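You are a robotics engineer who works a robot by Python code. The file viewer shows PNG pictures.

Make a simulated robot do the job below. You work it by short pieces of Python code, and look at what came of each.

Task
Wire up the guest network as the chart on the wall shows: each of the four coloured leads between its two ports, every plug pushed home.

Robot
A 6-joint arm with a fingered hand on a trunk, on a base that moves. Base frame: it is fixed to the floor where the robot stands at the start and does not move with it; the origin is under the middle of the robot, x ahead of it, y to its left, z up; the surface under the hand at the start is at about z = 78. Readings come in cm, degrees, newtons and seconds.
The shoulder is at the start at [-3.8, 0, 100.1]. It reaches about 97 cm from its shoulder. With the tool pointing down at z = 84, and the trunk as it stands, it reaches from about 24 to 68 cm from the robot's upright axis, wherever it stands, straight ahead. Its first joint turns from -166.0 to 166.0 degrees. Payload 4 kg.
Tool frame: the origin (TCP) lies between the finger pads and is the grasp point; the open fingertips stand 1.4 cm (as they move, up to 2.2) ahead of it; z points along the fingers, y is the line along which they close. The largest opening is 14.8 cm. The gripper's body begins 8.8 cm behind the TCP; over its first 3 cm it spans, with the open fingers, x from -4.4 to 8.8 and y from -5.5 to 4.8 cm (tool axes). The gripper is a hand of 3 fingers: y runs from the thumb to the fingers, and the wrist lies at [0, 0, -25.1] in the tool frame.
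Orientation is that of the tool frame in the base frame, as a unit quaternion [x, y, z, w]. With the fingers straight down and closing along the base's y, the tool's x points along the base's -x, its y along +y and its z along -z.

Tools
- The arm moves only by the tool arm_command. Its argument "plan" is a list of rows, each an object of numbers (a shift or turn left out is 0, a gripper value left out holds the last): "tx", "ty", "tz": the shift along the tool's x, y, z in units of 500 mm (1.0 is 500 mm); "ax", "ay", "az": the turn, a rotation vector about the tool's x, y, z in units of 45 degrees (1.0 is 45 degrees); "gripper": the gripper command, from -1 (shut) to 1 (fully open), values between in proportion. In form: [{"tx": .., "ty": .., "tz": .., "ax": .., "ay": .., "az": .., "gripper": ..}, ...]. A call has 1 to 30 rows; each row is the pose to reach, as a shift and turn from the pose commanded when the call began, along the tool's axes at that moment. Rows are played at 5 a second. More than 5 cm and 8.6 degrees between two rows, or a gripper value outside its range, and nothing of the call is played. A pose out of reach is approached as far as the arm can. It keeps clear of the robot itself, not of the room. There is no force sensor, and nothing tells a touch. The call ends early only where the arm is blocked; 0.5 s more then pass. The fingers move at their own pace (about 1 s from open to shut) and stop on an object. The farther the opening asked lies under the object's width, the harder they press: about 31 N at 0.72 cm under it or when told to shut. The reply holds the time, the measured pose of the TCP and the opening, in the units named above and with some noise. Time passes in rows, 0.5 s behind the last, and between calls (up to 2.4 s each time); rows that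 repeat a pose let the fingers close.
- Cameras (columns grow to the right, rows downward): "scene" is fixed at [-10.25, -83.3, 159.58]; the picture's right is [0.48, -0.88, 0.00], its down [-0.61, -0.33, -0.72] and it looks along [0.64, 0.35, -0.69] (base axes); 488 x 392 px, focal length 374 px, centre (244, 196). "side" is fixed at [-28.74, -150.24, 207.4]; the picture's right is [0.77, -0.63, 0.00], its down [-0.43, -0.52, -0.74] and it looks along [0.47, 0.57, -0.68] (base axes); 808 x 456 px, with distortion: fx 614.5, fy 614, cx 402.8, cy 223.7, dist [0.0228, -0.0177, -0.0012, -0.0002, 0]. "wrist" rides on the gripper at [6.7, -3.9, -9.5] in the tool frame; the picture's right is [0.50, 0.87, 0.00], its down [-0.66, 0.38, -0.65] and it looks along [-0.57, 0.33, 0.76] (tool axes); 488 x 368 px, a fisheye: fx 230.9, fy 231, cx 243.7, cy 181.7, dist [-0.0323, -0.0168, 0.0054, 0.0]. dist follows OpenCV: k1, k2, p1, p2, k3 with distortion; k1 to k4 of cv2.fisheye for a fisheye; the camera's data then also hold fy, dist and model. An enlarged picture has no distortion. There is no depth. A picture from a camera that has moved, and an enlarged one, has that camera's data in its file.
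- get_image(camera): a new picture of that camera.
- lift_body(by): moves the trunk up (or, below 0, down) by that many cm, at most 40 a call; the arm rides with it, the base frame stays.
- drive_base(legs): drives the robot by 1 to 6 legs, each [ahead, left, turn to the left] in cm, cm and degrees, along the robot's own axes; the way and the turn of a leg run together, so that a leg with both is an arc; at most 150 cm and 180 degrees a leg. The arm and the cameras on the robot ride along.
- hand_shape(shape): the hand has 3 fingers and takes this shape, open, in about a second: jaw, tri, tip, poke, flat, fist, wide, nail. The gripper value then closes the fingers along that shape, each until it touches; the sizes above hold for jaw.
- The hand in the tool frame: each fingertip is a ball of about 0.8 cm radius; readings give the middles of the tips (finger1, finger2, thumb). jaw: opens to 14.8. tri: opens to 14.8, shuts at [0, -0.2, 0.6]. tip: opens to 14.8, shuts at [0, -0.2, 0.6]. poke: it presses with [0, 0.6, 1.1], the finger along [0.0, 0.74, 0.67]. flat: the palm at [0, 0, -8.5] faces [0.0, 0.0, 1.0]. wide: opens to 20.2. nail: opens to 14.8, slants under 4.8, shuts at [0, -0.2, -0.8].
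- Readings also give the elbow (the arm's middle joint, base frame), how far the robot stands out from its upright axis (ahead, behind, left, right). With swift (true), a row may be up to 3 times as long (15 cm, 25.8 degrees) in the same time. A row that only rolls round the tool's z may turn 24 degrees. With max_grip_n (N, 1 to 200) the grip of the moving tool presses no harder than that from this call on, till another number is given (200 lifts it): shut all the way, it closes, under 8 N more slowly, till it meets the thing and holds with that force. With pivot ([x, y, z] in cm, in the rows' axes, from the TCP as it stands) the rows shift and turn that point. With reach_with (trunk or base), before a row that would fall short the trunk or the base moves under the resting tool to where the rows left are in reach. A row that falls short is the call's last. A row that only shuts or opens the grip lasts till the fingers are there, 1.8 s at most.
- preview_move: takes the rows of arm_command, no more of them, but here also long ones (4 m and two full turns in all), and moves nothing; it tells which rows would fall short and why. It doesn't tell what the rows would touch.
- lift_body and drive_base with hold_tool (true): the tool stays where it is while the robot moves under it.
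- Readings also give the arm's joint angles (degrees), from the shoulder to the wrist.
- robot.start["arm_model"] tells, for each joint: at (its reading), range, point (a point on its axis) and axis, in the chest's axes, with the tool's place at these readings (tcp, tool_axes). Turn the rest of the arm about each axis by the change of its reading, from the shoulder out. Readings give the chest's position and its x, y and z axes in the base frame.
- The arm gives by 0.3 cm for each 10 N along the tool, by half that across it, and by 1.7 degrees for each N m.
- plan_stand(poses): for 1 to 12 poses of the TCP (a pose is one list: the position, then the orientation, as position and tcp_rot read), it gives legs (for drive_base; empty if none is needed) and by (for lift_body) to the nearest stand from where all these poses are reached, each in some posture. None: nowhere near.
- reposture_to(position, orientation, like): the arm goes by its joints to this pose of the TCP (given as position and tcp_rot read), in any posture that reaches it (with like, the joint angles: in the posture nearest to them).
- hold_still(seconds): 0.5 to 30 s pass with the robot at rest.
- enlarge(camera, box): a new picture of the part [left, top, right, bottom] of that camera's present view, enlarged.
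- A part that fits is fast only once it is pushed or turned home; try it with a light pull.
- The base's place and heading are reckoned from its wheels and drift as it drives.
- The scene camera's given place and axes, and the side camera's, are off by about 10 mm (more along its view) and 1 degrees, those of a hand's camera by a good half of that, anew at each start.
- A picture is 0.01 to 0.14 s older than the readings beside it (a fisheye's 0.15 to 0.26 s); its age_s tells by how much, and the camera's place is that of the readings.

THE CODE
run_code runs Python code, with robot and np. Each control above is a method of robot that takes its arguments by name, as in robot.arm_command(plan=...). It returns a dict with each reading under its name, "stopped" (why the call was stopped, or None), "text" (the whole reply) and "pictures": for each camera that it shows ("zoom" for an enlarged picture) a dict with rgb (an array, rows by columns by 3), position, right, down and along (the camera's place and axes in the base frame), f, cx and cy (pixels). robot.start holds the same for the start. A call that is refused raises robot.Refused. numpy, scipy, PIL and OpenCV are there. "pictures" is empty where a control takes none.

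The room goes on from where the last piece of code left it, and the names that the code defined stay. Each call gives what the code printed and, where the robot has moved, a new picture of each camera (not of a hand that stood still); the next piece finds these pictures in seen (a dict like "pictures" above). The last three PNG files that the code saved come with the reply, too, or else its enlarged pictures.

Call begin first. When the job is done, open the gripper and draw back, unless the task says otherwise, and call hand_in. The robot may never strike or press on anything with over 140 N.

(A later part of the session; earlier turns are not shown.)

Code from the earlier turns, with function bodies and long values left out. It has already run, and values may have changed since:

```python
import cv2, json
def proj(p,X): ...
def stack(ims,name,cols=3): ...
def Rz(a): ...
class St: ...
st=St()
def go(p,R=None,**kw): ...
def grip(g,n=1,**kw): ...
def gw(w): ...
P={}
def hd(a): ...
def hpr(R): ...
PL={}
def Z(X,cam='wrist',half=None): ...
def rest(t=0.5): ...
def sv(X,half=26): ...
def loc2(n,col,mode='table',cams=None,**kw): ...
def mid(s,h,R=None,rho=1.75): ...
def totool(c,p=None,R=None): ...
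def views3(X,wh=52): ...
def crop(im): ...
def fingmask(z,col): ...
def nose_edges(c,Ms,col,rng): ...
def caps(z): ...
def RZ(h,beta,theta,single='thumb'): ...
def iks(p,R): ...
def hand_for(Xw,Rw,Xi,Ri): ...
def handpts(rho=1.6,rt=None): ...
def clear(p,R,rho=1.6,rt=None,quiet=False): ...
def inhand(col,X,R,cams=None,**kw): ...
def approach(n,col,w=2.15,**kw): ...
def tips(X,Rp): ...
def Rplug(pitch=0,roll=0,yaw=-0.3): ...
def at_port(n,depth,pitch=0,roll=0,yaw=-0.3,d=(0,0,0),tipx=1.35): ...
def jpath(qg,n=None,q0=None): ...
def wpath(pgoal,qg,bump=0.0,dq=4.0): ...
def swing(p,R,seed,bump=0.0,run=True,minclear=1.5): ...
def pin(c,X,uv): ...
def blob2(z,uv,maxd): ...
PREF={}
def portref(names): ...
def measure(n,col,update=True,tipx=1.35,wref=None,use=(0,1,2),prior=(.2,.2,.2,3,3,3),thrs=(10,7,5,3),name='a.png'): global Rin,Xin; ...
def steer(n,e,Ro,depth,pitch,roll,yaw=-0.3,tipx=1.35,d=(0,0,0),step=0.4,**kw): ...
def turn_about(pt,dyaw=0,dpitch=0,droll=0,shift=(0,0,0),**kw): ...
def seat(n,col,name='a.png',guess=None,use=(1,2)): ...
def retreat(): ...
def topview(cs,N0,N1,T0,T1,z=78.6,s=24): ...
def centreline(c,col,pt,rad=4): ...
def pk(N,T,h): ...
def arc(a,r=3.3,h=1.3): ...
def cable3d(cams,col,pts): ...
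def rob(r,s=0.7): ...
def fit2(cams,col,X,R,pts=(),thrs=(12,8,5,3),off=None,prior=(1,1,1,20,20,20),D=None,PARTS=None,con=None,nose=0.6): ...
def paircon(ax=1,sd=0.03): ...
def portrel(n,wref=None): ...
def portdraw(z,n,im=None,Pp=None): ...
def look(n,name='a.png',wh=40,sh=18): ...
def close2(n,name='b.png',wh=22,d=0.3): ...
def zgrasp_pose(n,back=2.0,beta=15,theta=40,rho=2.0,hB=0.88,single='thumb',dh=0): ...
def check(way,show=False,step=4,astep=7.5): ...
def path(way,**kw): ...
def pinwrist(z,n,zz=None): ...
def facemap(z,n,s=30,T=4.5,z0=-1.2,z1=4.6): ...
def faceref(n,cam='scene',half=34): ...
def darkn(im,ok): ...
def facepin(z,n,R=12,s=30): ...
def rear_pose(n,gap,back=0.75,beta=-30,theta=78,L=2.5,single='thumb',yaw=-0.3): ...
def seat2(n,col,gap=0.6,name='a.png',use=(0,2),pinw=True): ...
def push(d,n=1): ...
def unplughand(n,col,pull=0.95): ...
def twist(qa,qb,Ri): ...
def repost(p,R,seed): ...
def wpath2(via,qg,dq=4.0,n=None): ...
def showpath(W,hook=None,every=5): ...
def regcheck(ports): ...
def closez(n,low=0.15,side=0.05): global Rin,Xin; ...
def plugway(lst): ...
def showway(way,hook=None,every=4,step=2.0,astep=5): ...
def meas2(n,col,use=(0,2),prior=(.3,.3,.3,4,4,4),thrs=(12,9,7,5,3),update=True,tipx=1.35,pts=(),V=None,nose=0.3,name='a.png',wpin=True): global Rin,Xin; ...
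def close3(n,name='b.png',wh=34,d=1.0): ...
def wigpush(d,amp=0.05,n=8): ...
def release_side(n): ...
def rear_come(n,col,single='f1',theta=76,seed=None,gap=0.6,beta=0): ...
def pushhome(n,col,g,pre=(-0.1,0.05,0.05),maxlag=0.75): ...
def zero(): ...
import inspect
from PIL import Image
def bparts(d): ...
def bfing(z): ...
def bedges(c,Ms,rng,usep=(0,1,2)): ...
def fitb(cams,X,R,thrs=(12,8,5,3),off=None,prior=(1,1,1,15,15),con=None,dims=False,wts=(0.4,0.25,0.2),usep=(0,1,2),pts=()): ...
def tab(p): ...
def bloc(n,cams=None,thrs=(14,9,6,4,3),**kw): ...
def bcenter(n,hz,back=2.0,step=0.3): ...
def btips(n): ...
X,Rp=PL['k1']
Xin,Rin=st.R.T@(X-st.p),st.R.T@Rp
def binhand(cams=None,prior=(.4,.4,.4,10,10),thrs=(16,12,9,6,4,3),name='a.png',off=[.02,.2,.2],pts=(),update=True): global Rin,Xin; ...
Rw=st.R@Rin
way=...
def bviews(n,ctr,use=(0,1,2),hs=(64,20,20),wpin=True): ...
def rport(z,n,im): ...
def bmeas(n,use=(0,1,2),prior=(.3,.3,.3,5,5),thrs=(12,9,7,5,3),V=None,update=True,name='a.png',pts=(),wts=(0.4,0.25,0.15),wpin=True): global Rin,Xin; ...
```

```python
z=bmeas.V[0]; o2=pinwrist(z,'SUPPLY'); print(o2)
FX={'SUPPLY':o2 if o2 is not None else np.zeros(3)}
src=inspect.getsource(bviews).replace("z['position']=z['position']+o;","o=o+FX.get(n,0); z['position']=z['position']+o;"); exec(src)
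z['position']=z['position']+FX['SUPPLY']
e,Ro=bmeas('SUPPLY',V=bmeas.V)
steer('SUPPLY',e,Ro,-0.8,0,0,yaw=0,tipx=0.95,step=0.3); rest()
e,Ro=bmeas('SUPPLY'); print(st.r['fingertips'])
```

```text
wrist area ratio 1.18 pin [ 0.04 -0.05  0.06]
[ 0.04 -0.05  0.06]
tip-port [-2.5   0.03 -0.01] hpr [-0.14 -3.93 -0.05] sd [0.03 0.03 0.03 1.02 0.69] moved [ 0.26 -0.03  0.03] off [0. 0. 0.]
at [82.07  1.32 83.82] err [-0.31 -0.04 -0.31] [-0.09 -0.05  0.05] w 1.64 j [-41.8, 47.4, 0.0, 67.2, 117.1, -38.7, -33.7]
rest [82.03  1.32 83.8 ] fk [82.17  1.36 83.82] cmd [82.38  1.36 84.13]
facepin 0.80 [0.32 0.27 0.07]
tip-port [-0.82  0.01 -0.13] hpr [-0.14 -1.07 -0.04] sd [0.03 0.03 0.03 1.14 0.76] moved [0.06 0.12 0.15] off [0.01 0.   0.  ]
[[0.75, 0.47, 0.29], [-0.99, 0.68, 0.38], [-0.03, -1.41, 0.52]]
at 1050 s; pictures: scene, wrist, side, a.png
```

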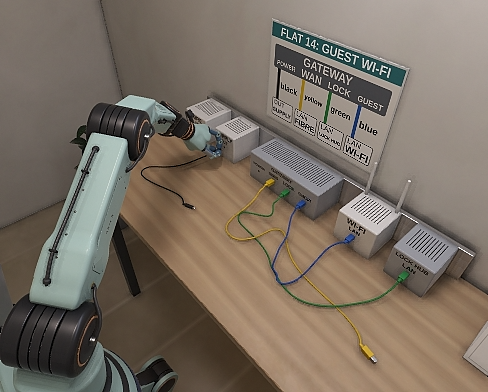

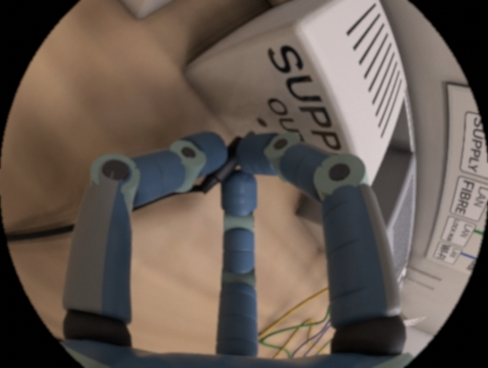

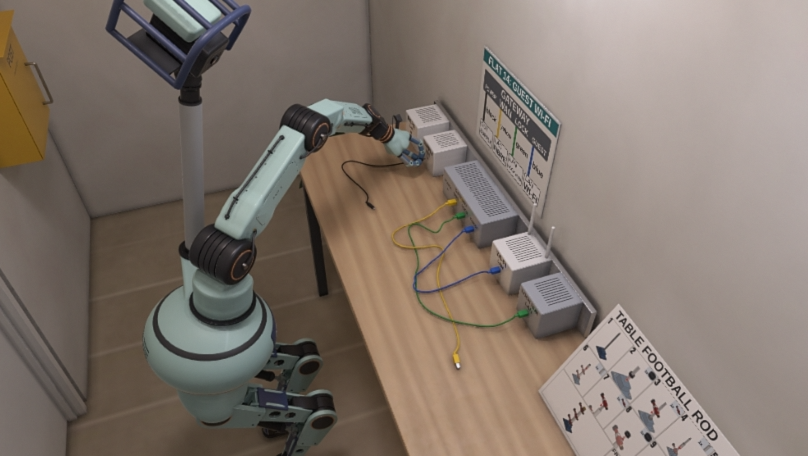

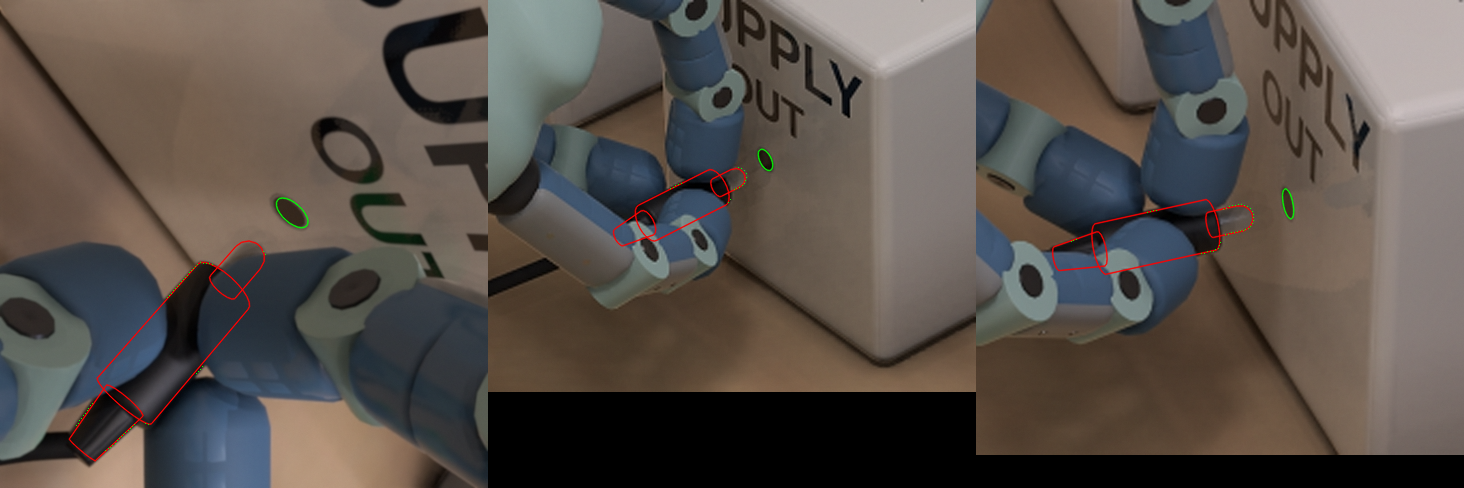

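```python
go(st.cp+[0.7,-0.01,0.13],step=0.15); rest()
e,Ro=bmeas('SUPPLY'); print(st.r['fingertips']); close3('SUPPLY',d=0.4,wh=24)
```

```text
at [82.7   1.08 84.13] err [-0.38 -0.27 -0.13] [-0.09 -0.05  0.05] w 1.64 j [-41.3, 48.0, 0.0, 65.6, 118.3, -38.8, -35.5]
rest [82.7   1.1  84.14] fk [82.89  1.2  84.05] cmd [83.08  1.35 84.26]
facepin 0.67 [ 0.24  0.34 -0.04]
tip-port [-0.09 -0.14  0.11] hpr [-0.28 -1.38 -0.04] sd [0.03 0.03 0.03 1.05 0.7 ] moved [ 0.07  0.06 -0.1 ] off [0.01 0.   0.  ]
[[0.75, 0.47, 0.29], [-0.99, 0.68, 0.38], [-0.03, -1.41, 0.52]]
at 1052 s; pictures: scene, wrist, side, a.png, b.png
```

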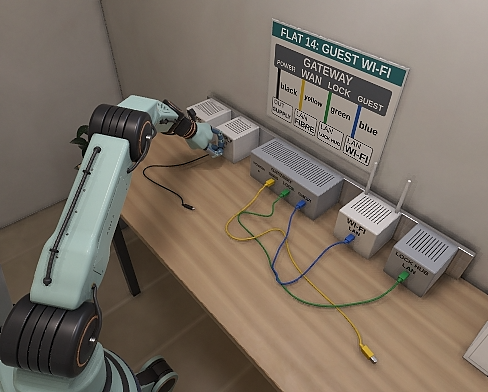

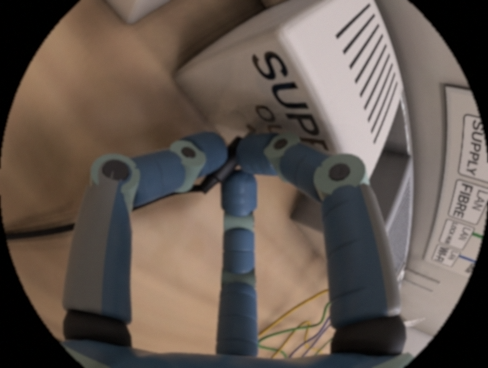

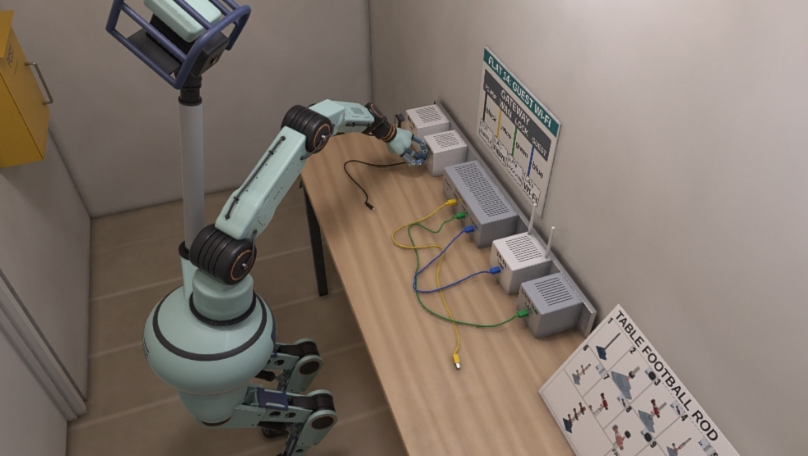

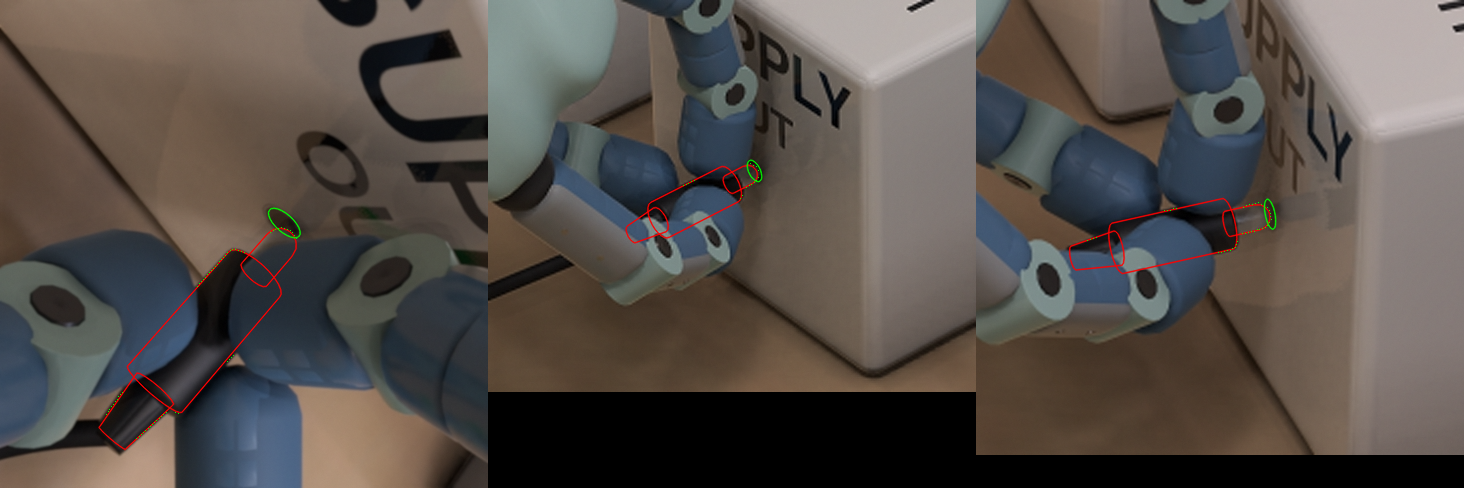

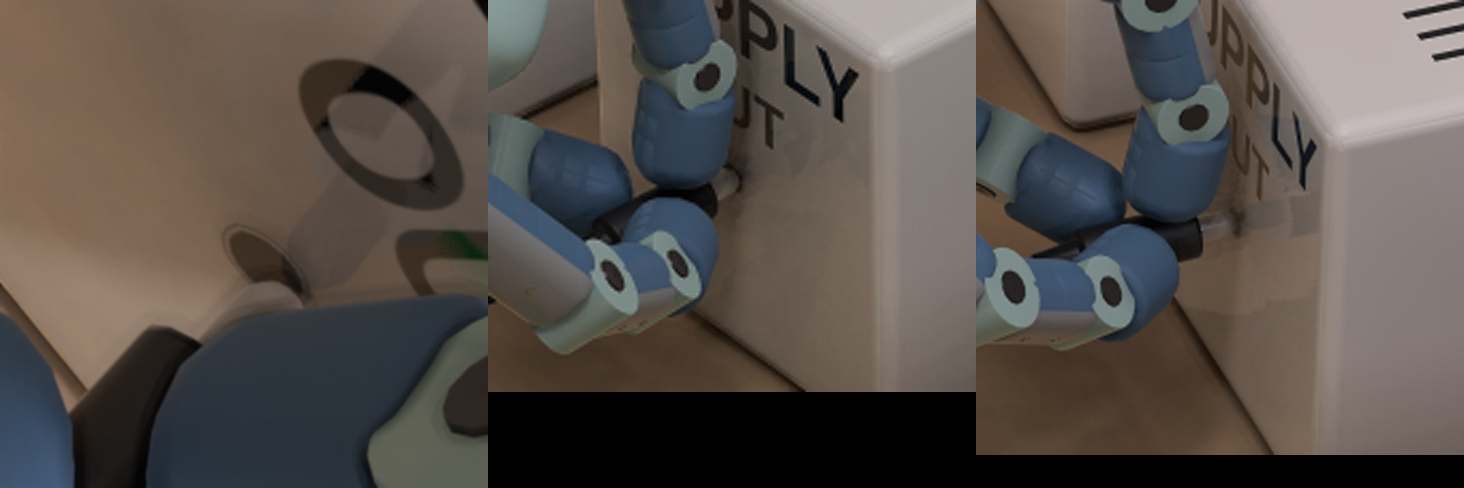

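```python
go(st.cp+[0.05,0.17,-0.09],step=0.1); rest()
e,Ro=bmeas('SUPPLY')
if np.hypot(e[1],e[2])<0.12:
    go(st.cp+[0.35,-e[1]*0.7,-e[2]*0.7],step=0.1); rest(); e,Ro=bmeas('SUPPLY')
print(st.r['fingertips']); close3('SUPPLY',d=0.4,wh=24)
```

```text
at [82.87  1.45 83.93] err [-0.26 -0.07 -0.24] [-0.09 -0.05  0.05] w 1.64 j [-41.4, 48.4, 0.0, 65.0, 118.5, -39.0, -35.7]
rest [82.88  1.45 83.9 ] fk [82.96  1.43 83.89] cmd [83.13  1.52 84.17]
facepin 0.71 [ 0.16  0.36 -0.11]
tip-port [-0.    0.1  -0.02] hpr [-0.12 -1.64 -0.04] sd [0.03 0.03 0.03 1.09 0.71] moved [-0.1  -0.11  0.11] off [0.01 0.   0.  ]
at [83.27  1.35 83.9 ] err [-0.21 -0.1  -0.29] [-0.09 -0.05  0.05] w 1.21 j [-41.2, 48.7, 0.0, 64.4, 118.9, -39.0, -36.3]
rest [83.27  1.35 83.91] fk [83.26  1.39 83.92] cmd [83.48  1.46 84.19]
facepin 0.71 [ 0.17  0.4  -0.13]
tip-port [ 0.18  0.05 -0.09] hpr [-1.43 -4.51  0.03] sd [0.04 0.06 0.07 2.13 1.35] moved [-0.2   0.06 -0.08] off [0. 0. 0.]
[[1.14, 0.65, 0.58], [-1.09, 0.71, 0.59], [-0.03, -1.36, 0.61]]
at 1055 s; pictures: scene, wrist, side, a.png, b.png
```

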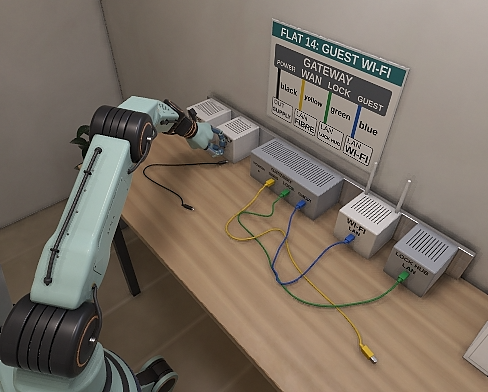

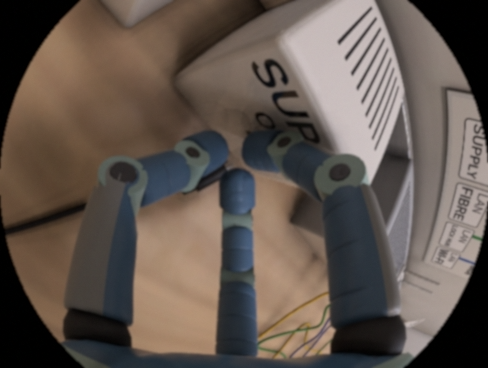

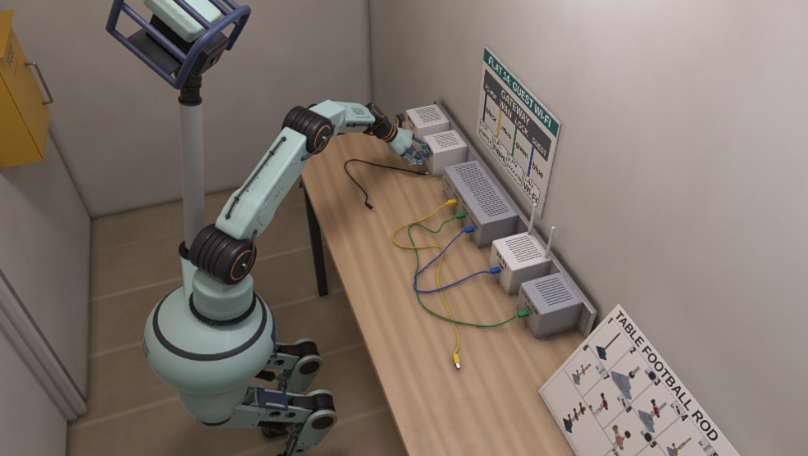

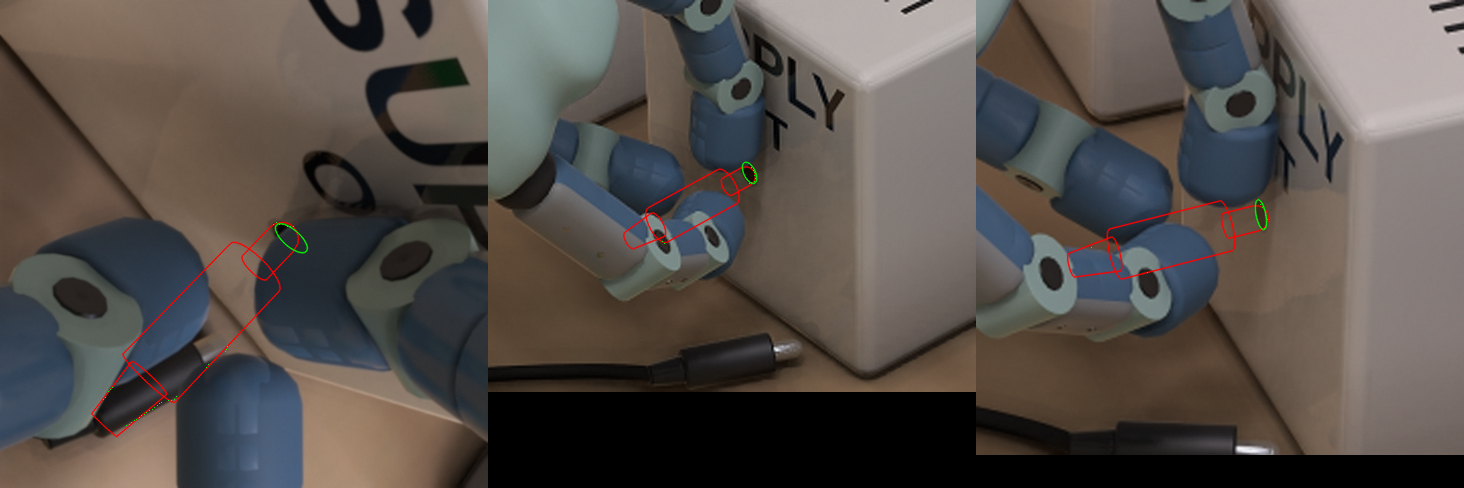

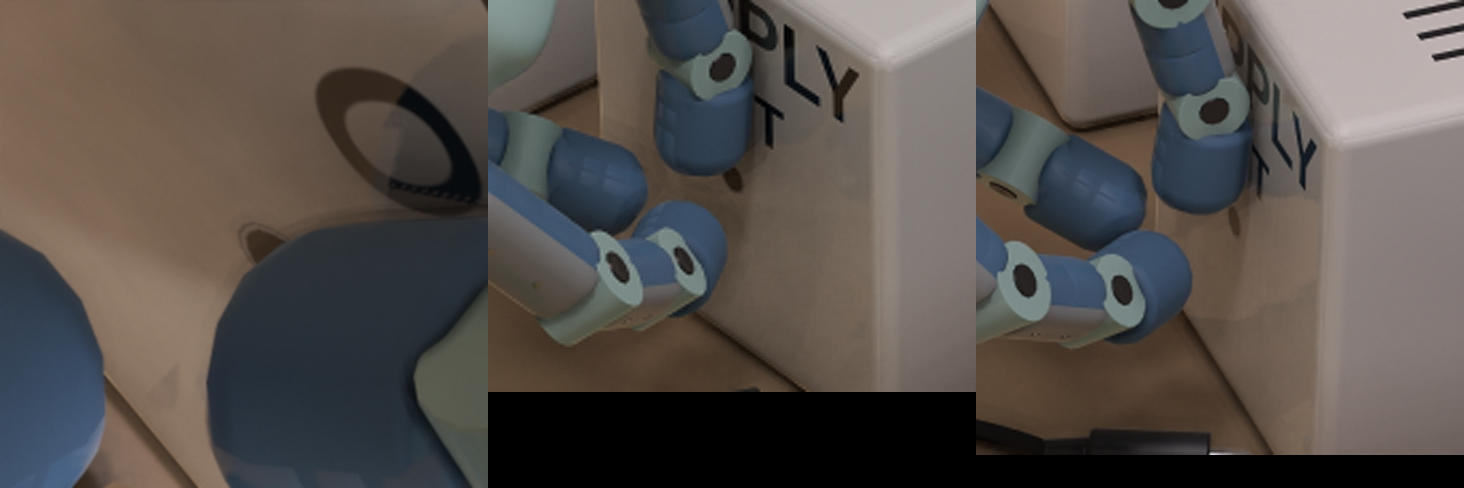

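```python
go(st.cp+[-2.5,0,1.0],step=0.5,quiet=True); grip(gw(5),2); go(st.cp+[-2,-1.5,1.5],step=1,quiet=True); rest()
BW=[0.6,7]
zw=Z([83,-0.5,78.7],'wrist',55); z2=Z([83,-0.5,78.7],'scene',20); z3=Z([83,-0.5,78.7],'side',20)
stack([zw['rgb'],z2['rgb'],crop(z3['rgb'])],'a.png')
Image.fromarray(topview(zw,77,87,-6,4,z=78.7,s=50)).save('b.png')
zs=Z([66,-14,78.5],'scene',95); Image.fromarray(topview(zs,48,86,-42,18,z=78.4,s=18)).save('c.png')
```

```text
grip 5.06 [[2.83, 1.58, 0.64], [-2.82, 1.65, 0.66], [0.0, -3.27, 0.7]] None
rest [78.7  -0.06 86.5 ] fk [78.8  -0.05 86.57] cmd [78.98 -0.04 86.69]
at 1059 s; pictures: scene, wrist, side, a.png, b.png, c.png
```

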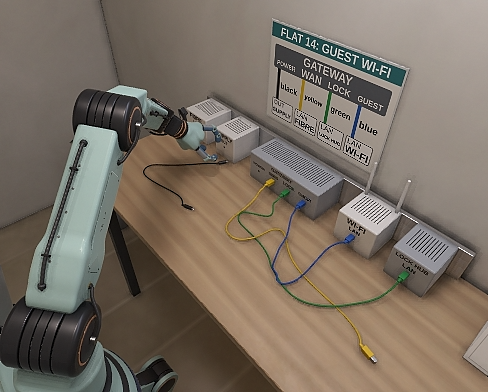

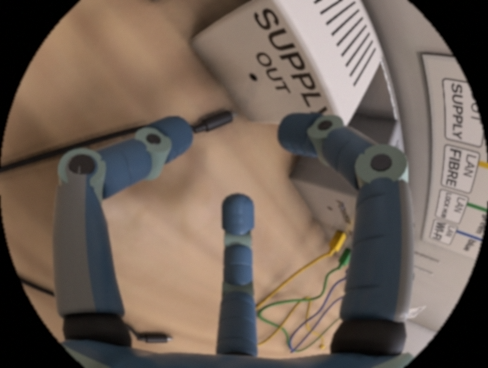

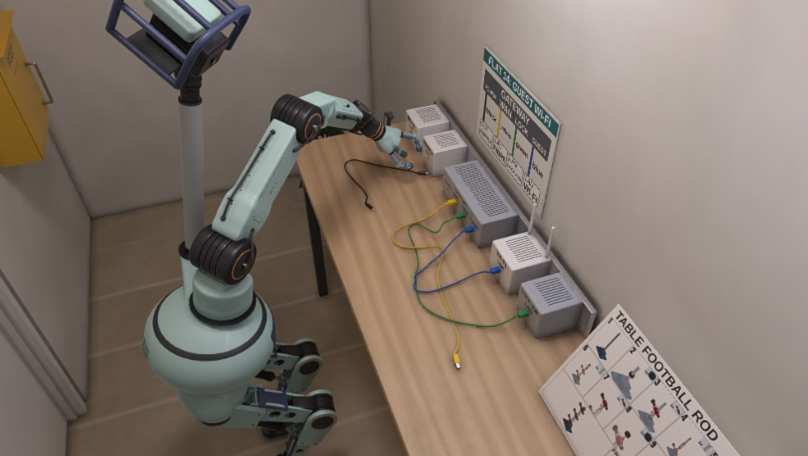

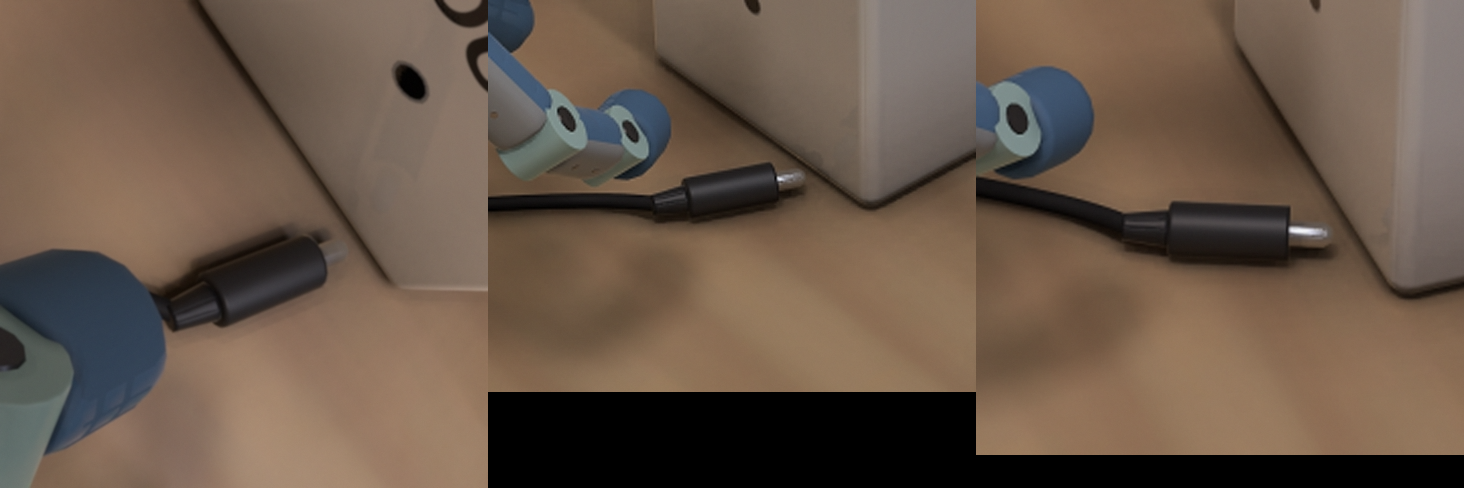

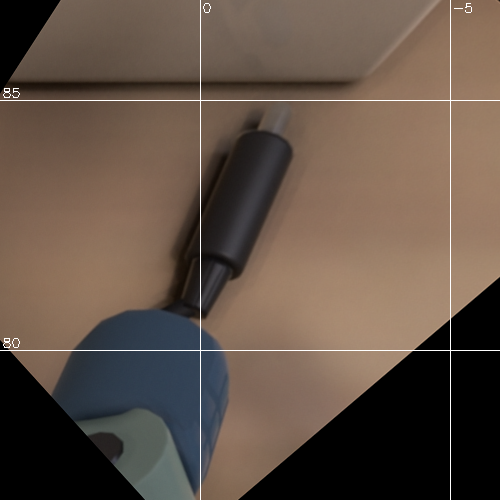

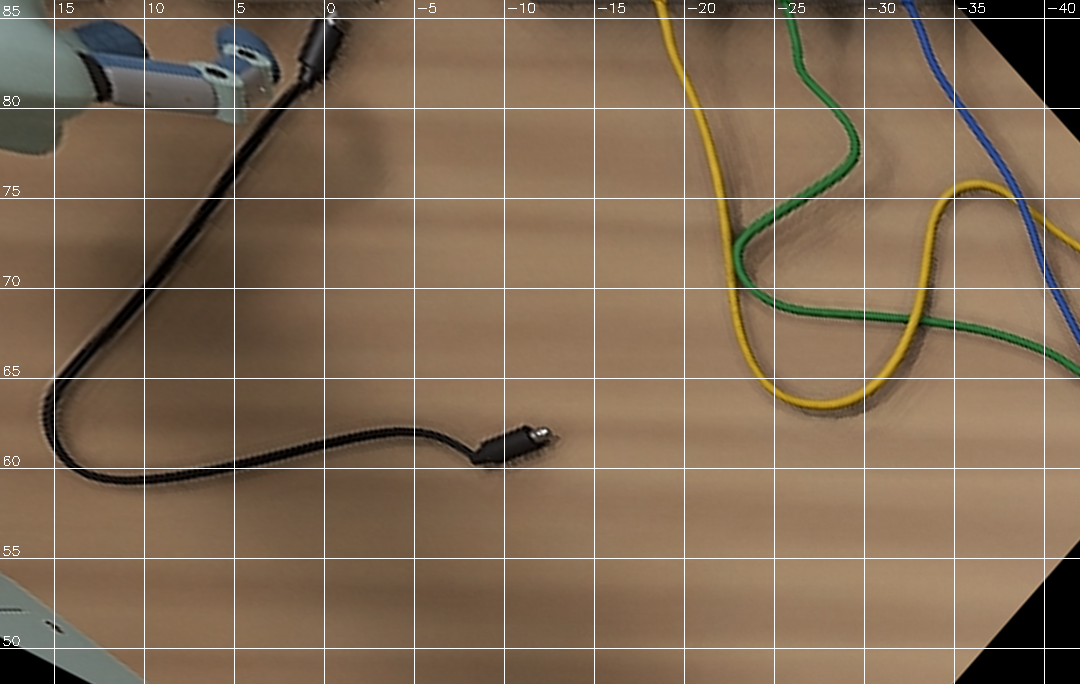

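```python
PL['k1']=(np.array([84.1,-1.35,78.72]),Rz(-23.5)); ims=bloc('k1',[zw,z2,z3],off=[.02,.3,.3])
KW=dict(beta=0,theta=45,hB=1.0,back=2.0,single='f1')
p,R=zgrasp_pose('k1',**KW); clear(p,R,1.85); print(iks(p,R))
grip(gw(2.7),2); grip(gw(2.15),3)
go(p+[-1,0.3,3],R,step=1,quiet=True); go(p+[0,0,1.0],R,step=0.5,quiet=True); rest()
ims=bloc('k1'); btips('k1')
bcenter('k1',0.95); ims+=bloc('k1'); btips('k1')
X,Rp=PL['k1']; stack(ims+[crop(Z(X+[-1.5,0,0.5],'side',18)['rgb'])],'a.png')
```

```text
k1 [84.   -1.27 78.72] [-23.48  -0.18  -0.  ] sd [0.04 0.03 0.05 0.45 0.53]
table: [('f2tip', np.float64(0.04)), ('thtip', np.float64(0.04)), ('thdip', np.float64(0.51)), ('f2dip', np.float64(0.51))] boxes: [('f1dip', np.float64(1.03)), ('f1tip', np.float64(1.1)), ('f1mid', np.float64(1.63))]
[[-44, 58, 0, 53, -62, 56, 160], [-44, 58, 0, 53, 118, -56, -20]]
grip 2.8 [[1.84, 1.11, 0.46], [-1.87, 1.01, 0.44], [0.01, -2.14, 0.55]] None
grip 2.09 [[1.59, 0.87, 0.62], [-1.58, 0.97, 0.57], [-0.06, -1.89, 0.6]] None
rest [81.9  -0.55 80.89] fk [81.93 -0.52 80.81] cmd [82.24 -0.51 81.1 ]
k1 [84.   -1.2  78.73] [-23.63   0.02   0.  ] sd [0.03 0.04 0.04 0.57 0.46]
tips [[-0.47, -0.19, 3.0], [-2.41, -1.87, 1.14], [-2.48, 1.36, 1.03]]
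shift [ 0.51  0.05 -0.69]
rest [82.57 -0.32 80.2 ] fk [82.67 -0.35 80.2 ] cmd [82.75 -0.46 80.41]
k1 [83.91 -1.1  78.75] [-22.82   0.08   0.  ] sd [0.02 0.04 0.04 0.57 0.46]
tips [[0.19, 0.21, 2.29], [-1.77, -1.43, 0.43], [-1.79, 1.8, 0.32]]
at 1066 s; pictures: scene, wrist, side, a.png
```

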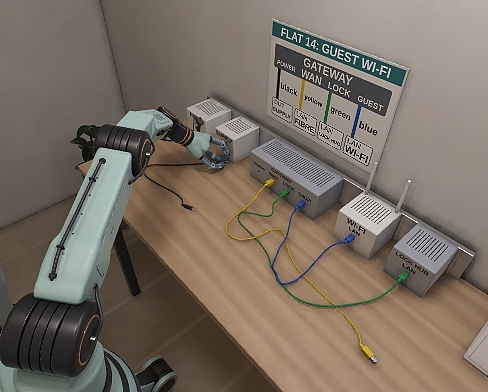

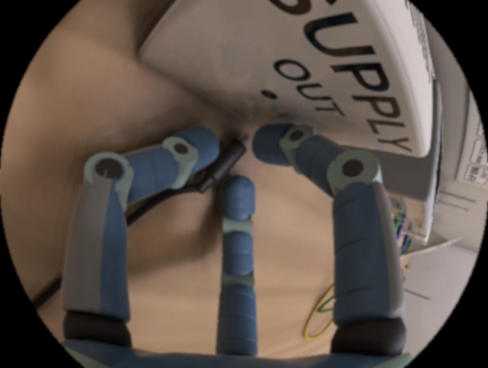

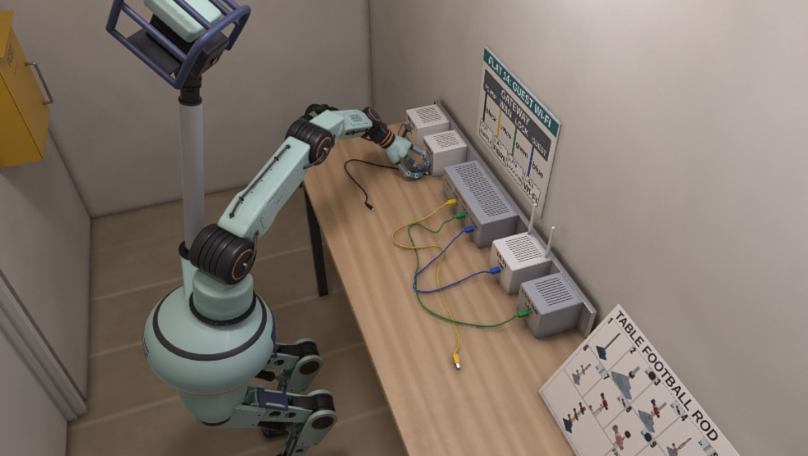

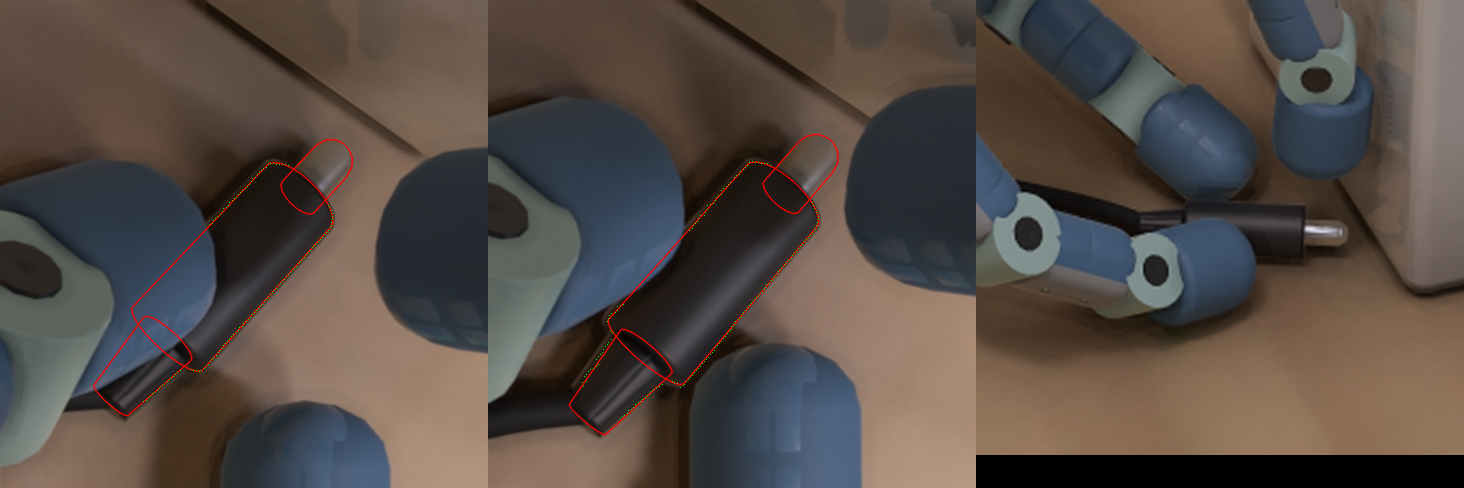

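```python
go(st.cp+hd(-23)*-0.5+hd(67)*-0.17+[0,0,-0.12],step=0.15,quiet=True); rest(); btips('k1')
grip(gw(1.8),3,max_grip_n=4)
go(st.cp+[0,0,-0.17],step=0.1,quiet=True); btips('k1'); print(st.cp-st.p)
grip(gw(1.45),3); btips('k1')
ims=bloc('k1'); btips('k1'); X,Rp=PL['k1']
Xin,Rin=st.R.T@(X-st.p),st.R.T@Rp
stack(ims+[crop(Z(X+[-1.5,0,0.5],'side',16)['rgb'])],'b.png')
go(st.cp+[-0.3,0,1.0],step=0.25,quiet=True); print(st.r['fingertips'],st.r['grip_width']); binhand()
```

```text
rest [81.92 -0.27 80.02] fk [82.   -0.39 79.96] cmd [82.23 -0.42 80.29]
tips [[-0.43, 0.01, 2.11], [-2.4, -1.64, 0.25], [-2.35, 1.57, 0.2]]
grip 1.87 [[1.42, 0.84, 0.54], [-1.42, 0.88, 0.6], [0.0, -1.63, 0.5]] None
tips [[-0.53, -0.14, 2.01], [-2.24, -1.65, 0.28], [-2.29, 1.28, 0.2]]
[0.31 0.04 0.11]
grip 1.57 [[0.95, 0.62, 0.44], [-1.2, 0.66, 0.59], [-0.01, -1.34, 0.44]] None
tips [[-0.97, -0.45, 1.63], [-2.18, -1.55, 0.23], [-2.24, 0.78, 0.35]]
k1 [83.84 -1.17 78.72] [-26.88  -0.02  -0.  ] sd [0.03 0.04 0.05 0.57 0.63]
tips [[-0.9, -0.42, 1.66], [-2.03, -1.61, 0.26], [-2.25, 0.71, 0.38]]
[[1.14, 0.67, 0.54], [-1.16, 0.6, 0.53], [-0.01, -1.34, 0.44]] 1.37
in hand [0.65 0.19 2.43] world [83.62 -1.24 79.74] [-28.88   0.74  -0.01] sd [0.06 0.03 0.08 2.41 1.35] off [[-0.0, -0.0, -0.0], [-0.09, 0.02, 0.05], [0.11, -0.03, -0.07]]
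 tips [[-0.86, -0.25, 1.8], [-2.18, -1.47, 0.37], [-2.44, 0.77, 0.44]]
at 1072 s; pictures: scene, wrist, side, b.png, a.png
```

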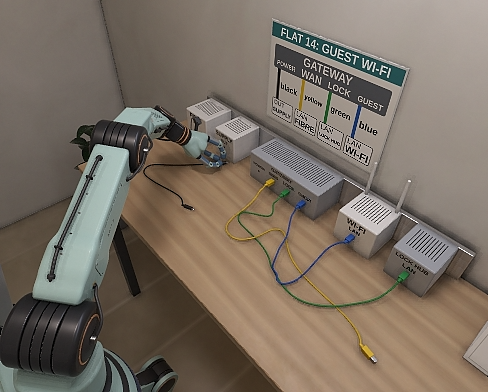

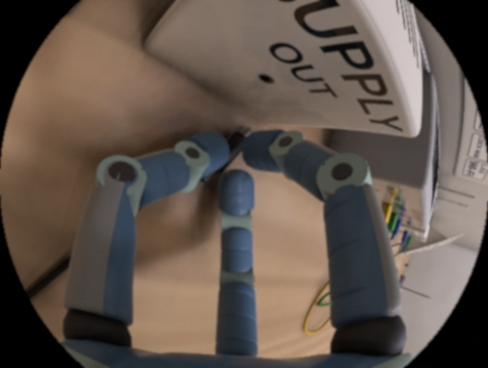

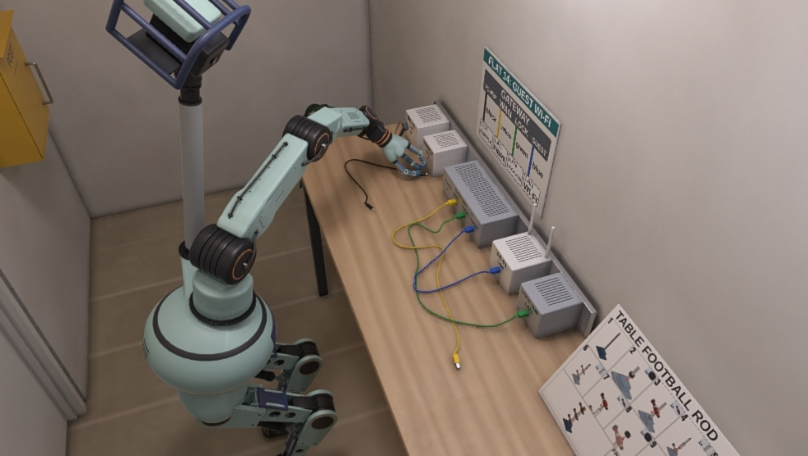

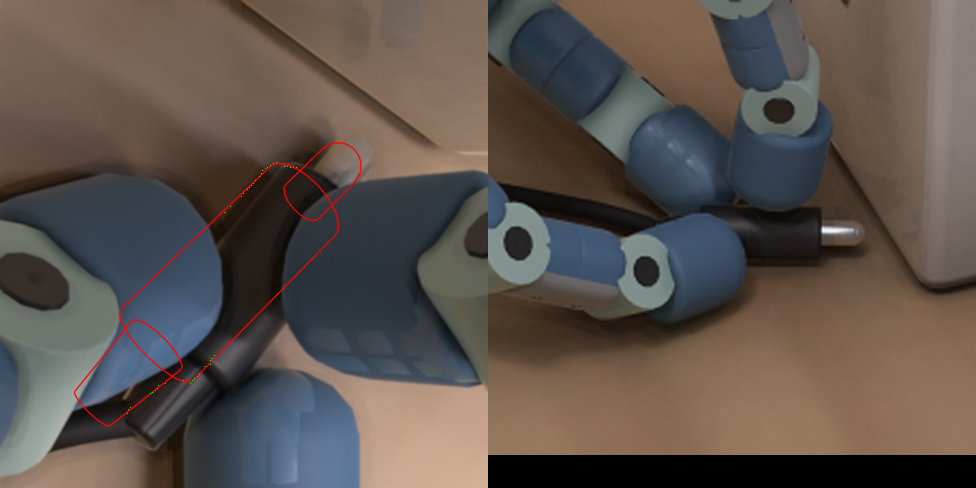

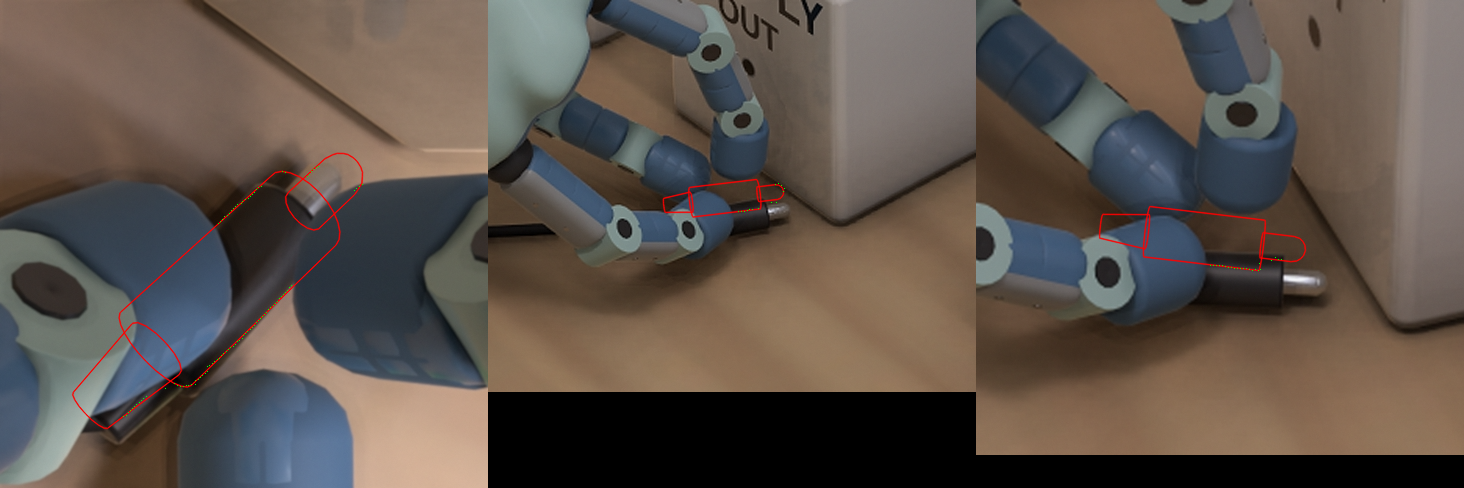

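```python
grip(gw(2.7),2); grip(gw(2.15),3); rest()
PL['k1']=(np.array([84.0,-1.3,78.72]),Rz(-23.5)); X,Rp=PL['k1']
V=views3(X-Rp[:,0],48); ims=bloc('k1',V,off=[.02,.3,.3],thrs=(18,14,9,6,4,3)); btips('k1')
bcenter('k1',0.97,back=2.0); ims2=bloc('k1'); btips('k1')
stack([ims[0],ims[2]]+ims2,'a.png')
```

```text
grip 2.7 [[1.76, 1.12, 0.65], [-1.85, 1.17, 0.55], [-0.01, -2.14, 0.59]] None
grip 2.15 [[1.55, 0.93, 0.59], [-1.59, 0.9, 0.56], [0.07, -1.72, 0.68]] None
rest [81.57 -0.51 80.96] fk [81.64 -0.44 80.86] cmd [81.93 -0.42 81.12]
k1 [83.77 -1.6  78.73] [-23.67  -0.14   0.  ] sd [0.03 0.04 0.04 0.48 0.4 ]
tips [[-0.74, 0.15, 3.09], [-2.72, -1.55, 1.18], [-2.54, 1.64, 1.19]]
shift [ 0.56 -0.29 -0.77]
rest [82.28 -0.82 80.12] fk [82.35 -0.79 80.06] cmd [82.49 -0.71 80.35]
k1 [83.77 -1.52 78.74] [-22.99   0.1   -0.  ] sd [0.02 0.04 0.04 0.57 0.44]
tips [[0.04, 0.08, 2.23], [-1.94, -1.6, 0.32], [-1.73, 1.59, 0.32]]
at 1077 s; pictures: scene, wrist, side, a.png
```

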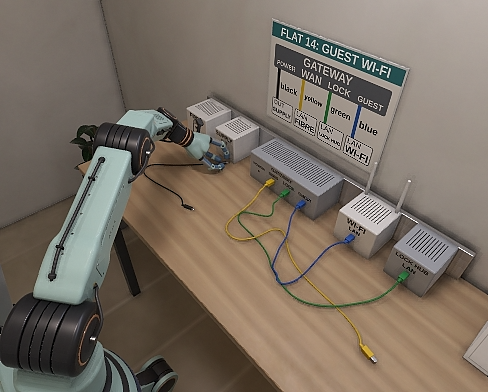

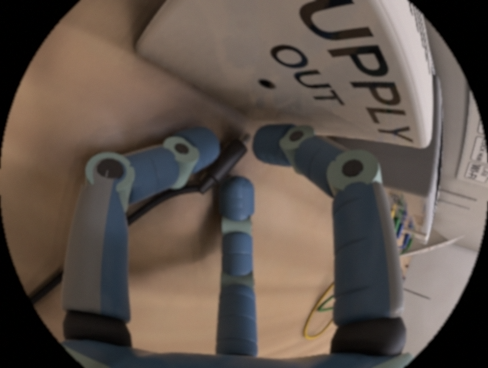

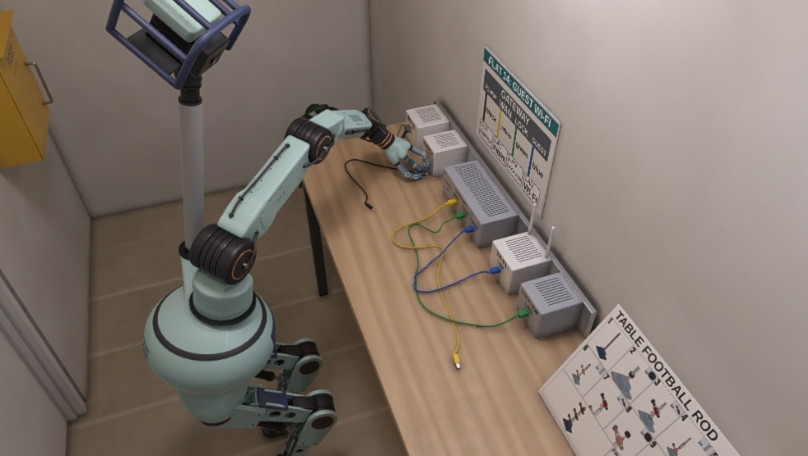

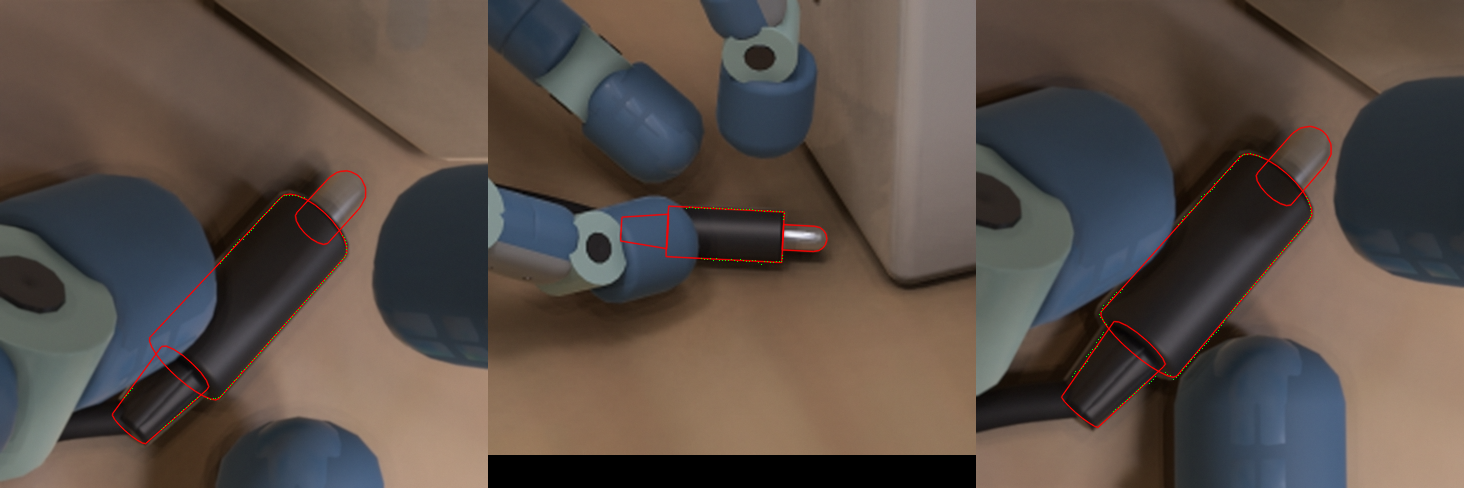

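```python
go(st.cp+hd(-23)*-0.1+[0,0,-0.1],step=0.15,quiet=True); btips('k1')
grip(gw(1.8),3,max_grip_n=4)
go(st.cp+[0,0,-0.17],step=0.1,quiet=True); btips('k1'); print(st.cp-st.p)
grip(gw(1.45),3); btips('k1'); go(st.cp+[0,0,-0.08],step=0.1,quiet=True)
grip(gw(1.0),3); btips('k1'); print(st.cp-st.p)
ims=bloc('k1'); btips('k1'); X,Rp=PL['k1']
Xin,Rin=st.R.T@(X-st.p),st.R.T@Rp
stack(ims+[crop(Z(X+[-1.5,0,0.5],'side',16)['rgb'])],'b.png')
go(st.cp+[-0.3,0,1.0],step=0.25,quiet=True); print(st.r['fingertips'],st.r['grip_width']); binhand()
```

```text
tips [[-0.09, 0.12, 2.15], [-2.08, -1.56, 0.24], [-1.86, 1.63, 0.24]]
grip 1.76 [[1.11, 0.51, 0.4], [-1.2, 0.72, 0.51], [-0.05, -1.47, 0.49]] None
tips [[-0.22, -0.0, 1.88], [-2.07, -1.43, 0.15], [-2.17, 1.54, 0.22]]
[0.34 0.08 0.16]
grip 1.67 [[1.02, 0.53, 0.35], [-1.11, 0.72, 0.5], [-0.01, -1.44, 0.5]] None
tips [[-0.85, -0.01, 1.75], [-2.0, -1.23, 0.41], [-2.07, 1.19, 0.31]]
grip 1.46 [[0.79, 0.52, 0.4], [-1.11, 0.72, 0.5], [-0.04, -1.37, 0.48]] None
tips [[-0.98, -0.11, 1.53], [-2.01, -1.23, 0.37], [-2.09, 1.12, 0.29]]
[0.41 0.15 0.11]
k1 [83.77 -1.35 78.73] [-20.1    0.04   0.  ] sd [0.03 0.04 0.05 0.57 0.57]
tips [[-0.92, -0.22, 1.54], [-2.01, -1.28, 0.38], [-1.97, 1.06, 0.31]]
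[[0.79, 0.52, 0.4], [-1.11, 0.72, 0.5], [-0.04, -1.37, 0.48]] 1.45
in hand [0.61 0.15 2.19] world [83.64 -1.38 79.69] [-20.62   1.26   0.06] sd [0.05 0.03 0.1  1.09 0.7 ] off [[0.0, 0.0, 0.0], [-0.13, 0.04, 0.09], [-0.11, -0.1, -0.21]]
 tips [[-1.06, -0.18, 1.48], [-2.12, -1.25, 0.3], [-2.1, 1.1, 0.23]]
at 1083 s; pictures: scene, wrist, side, b.png, a.png
```

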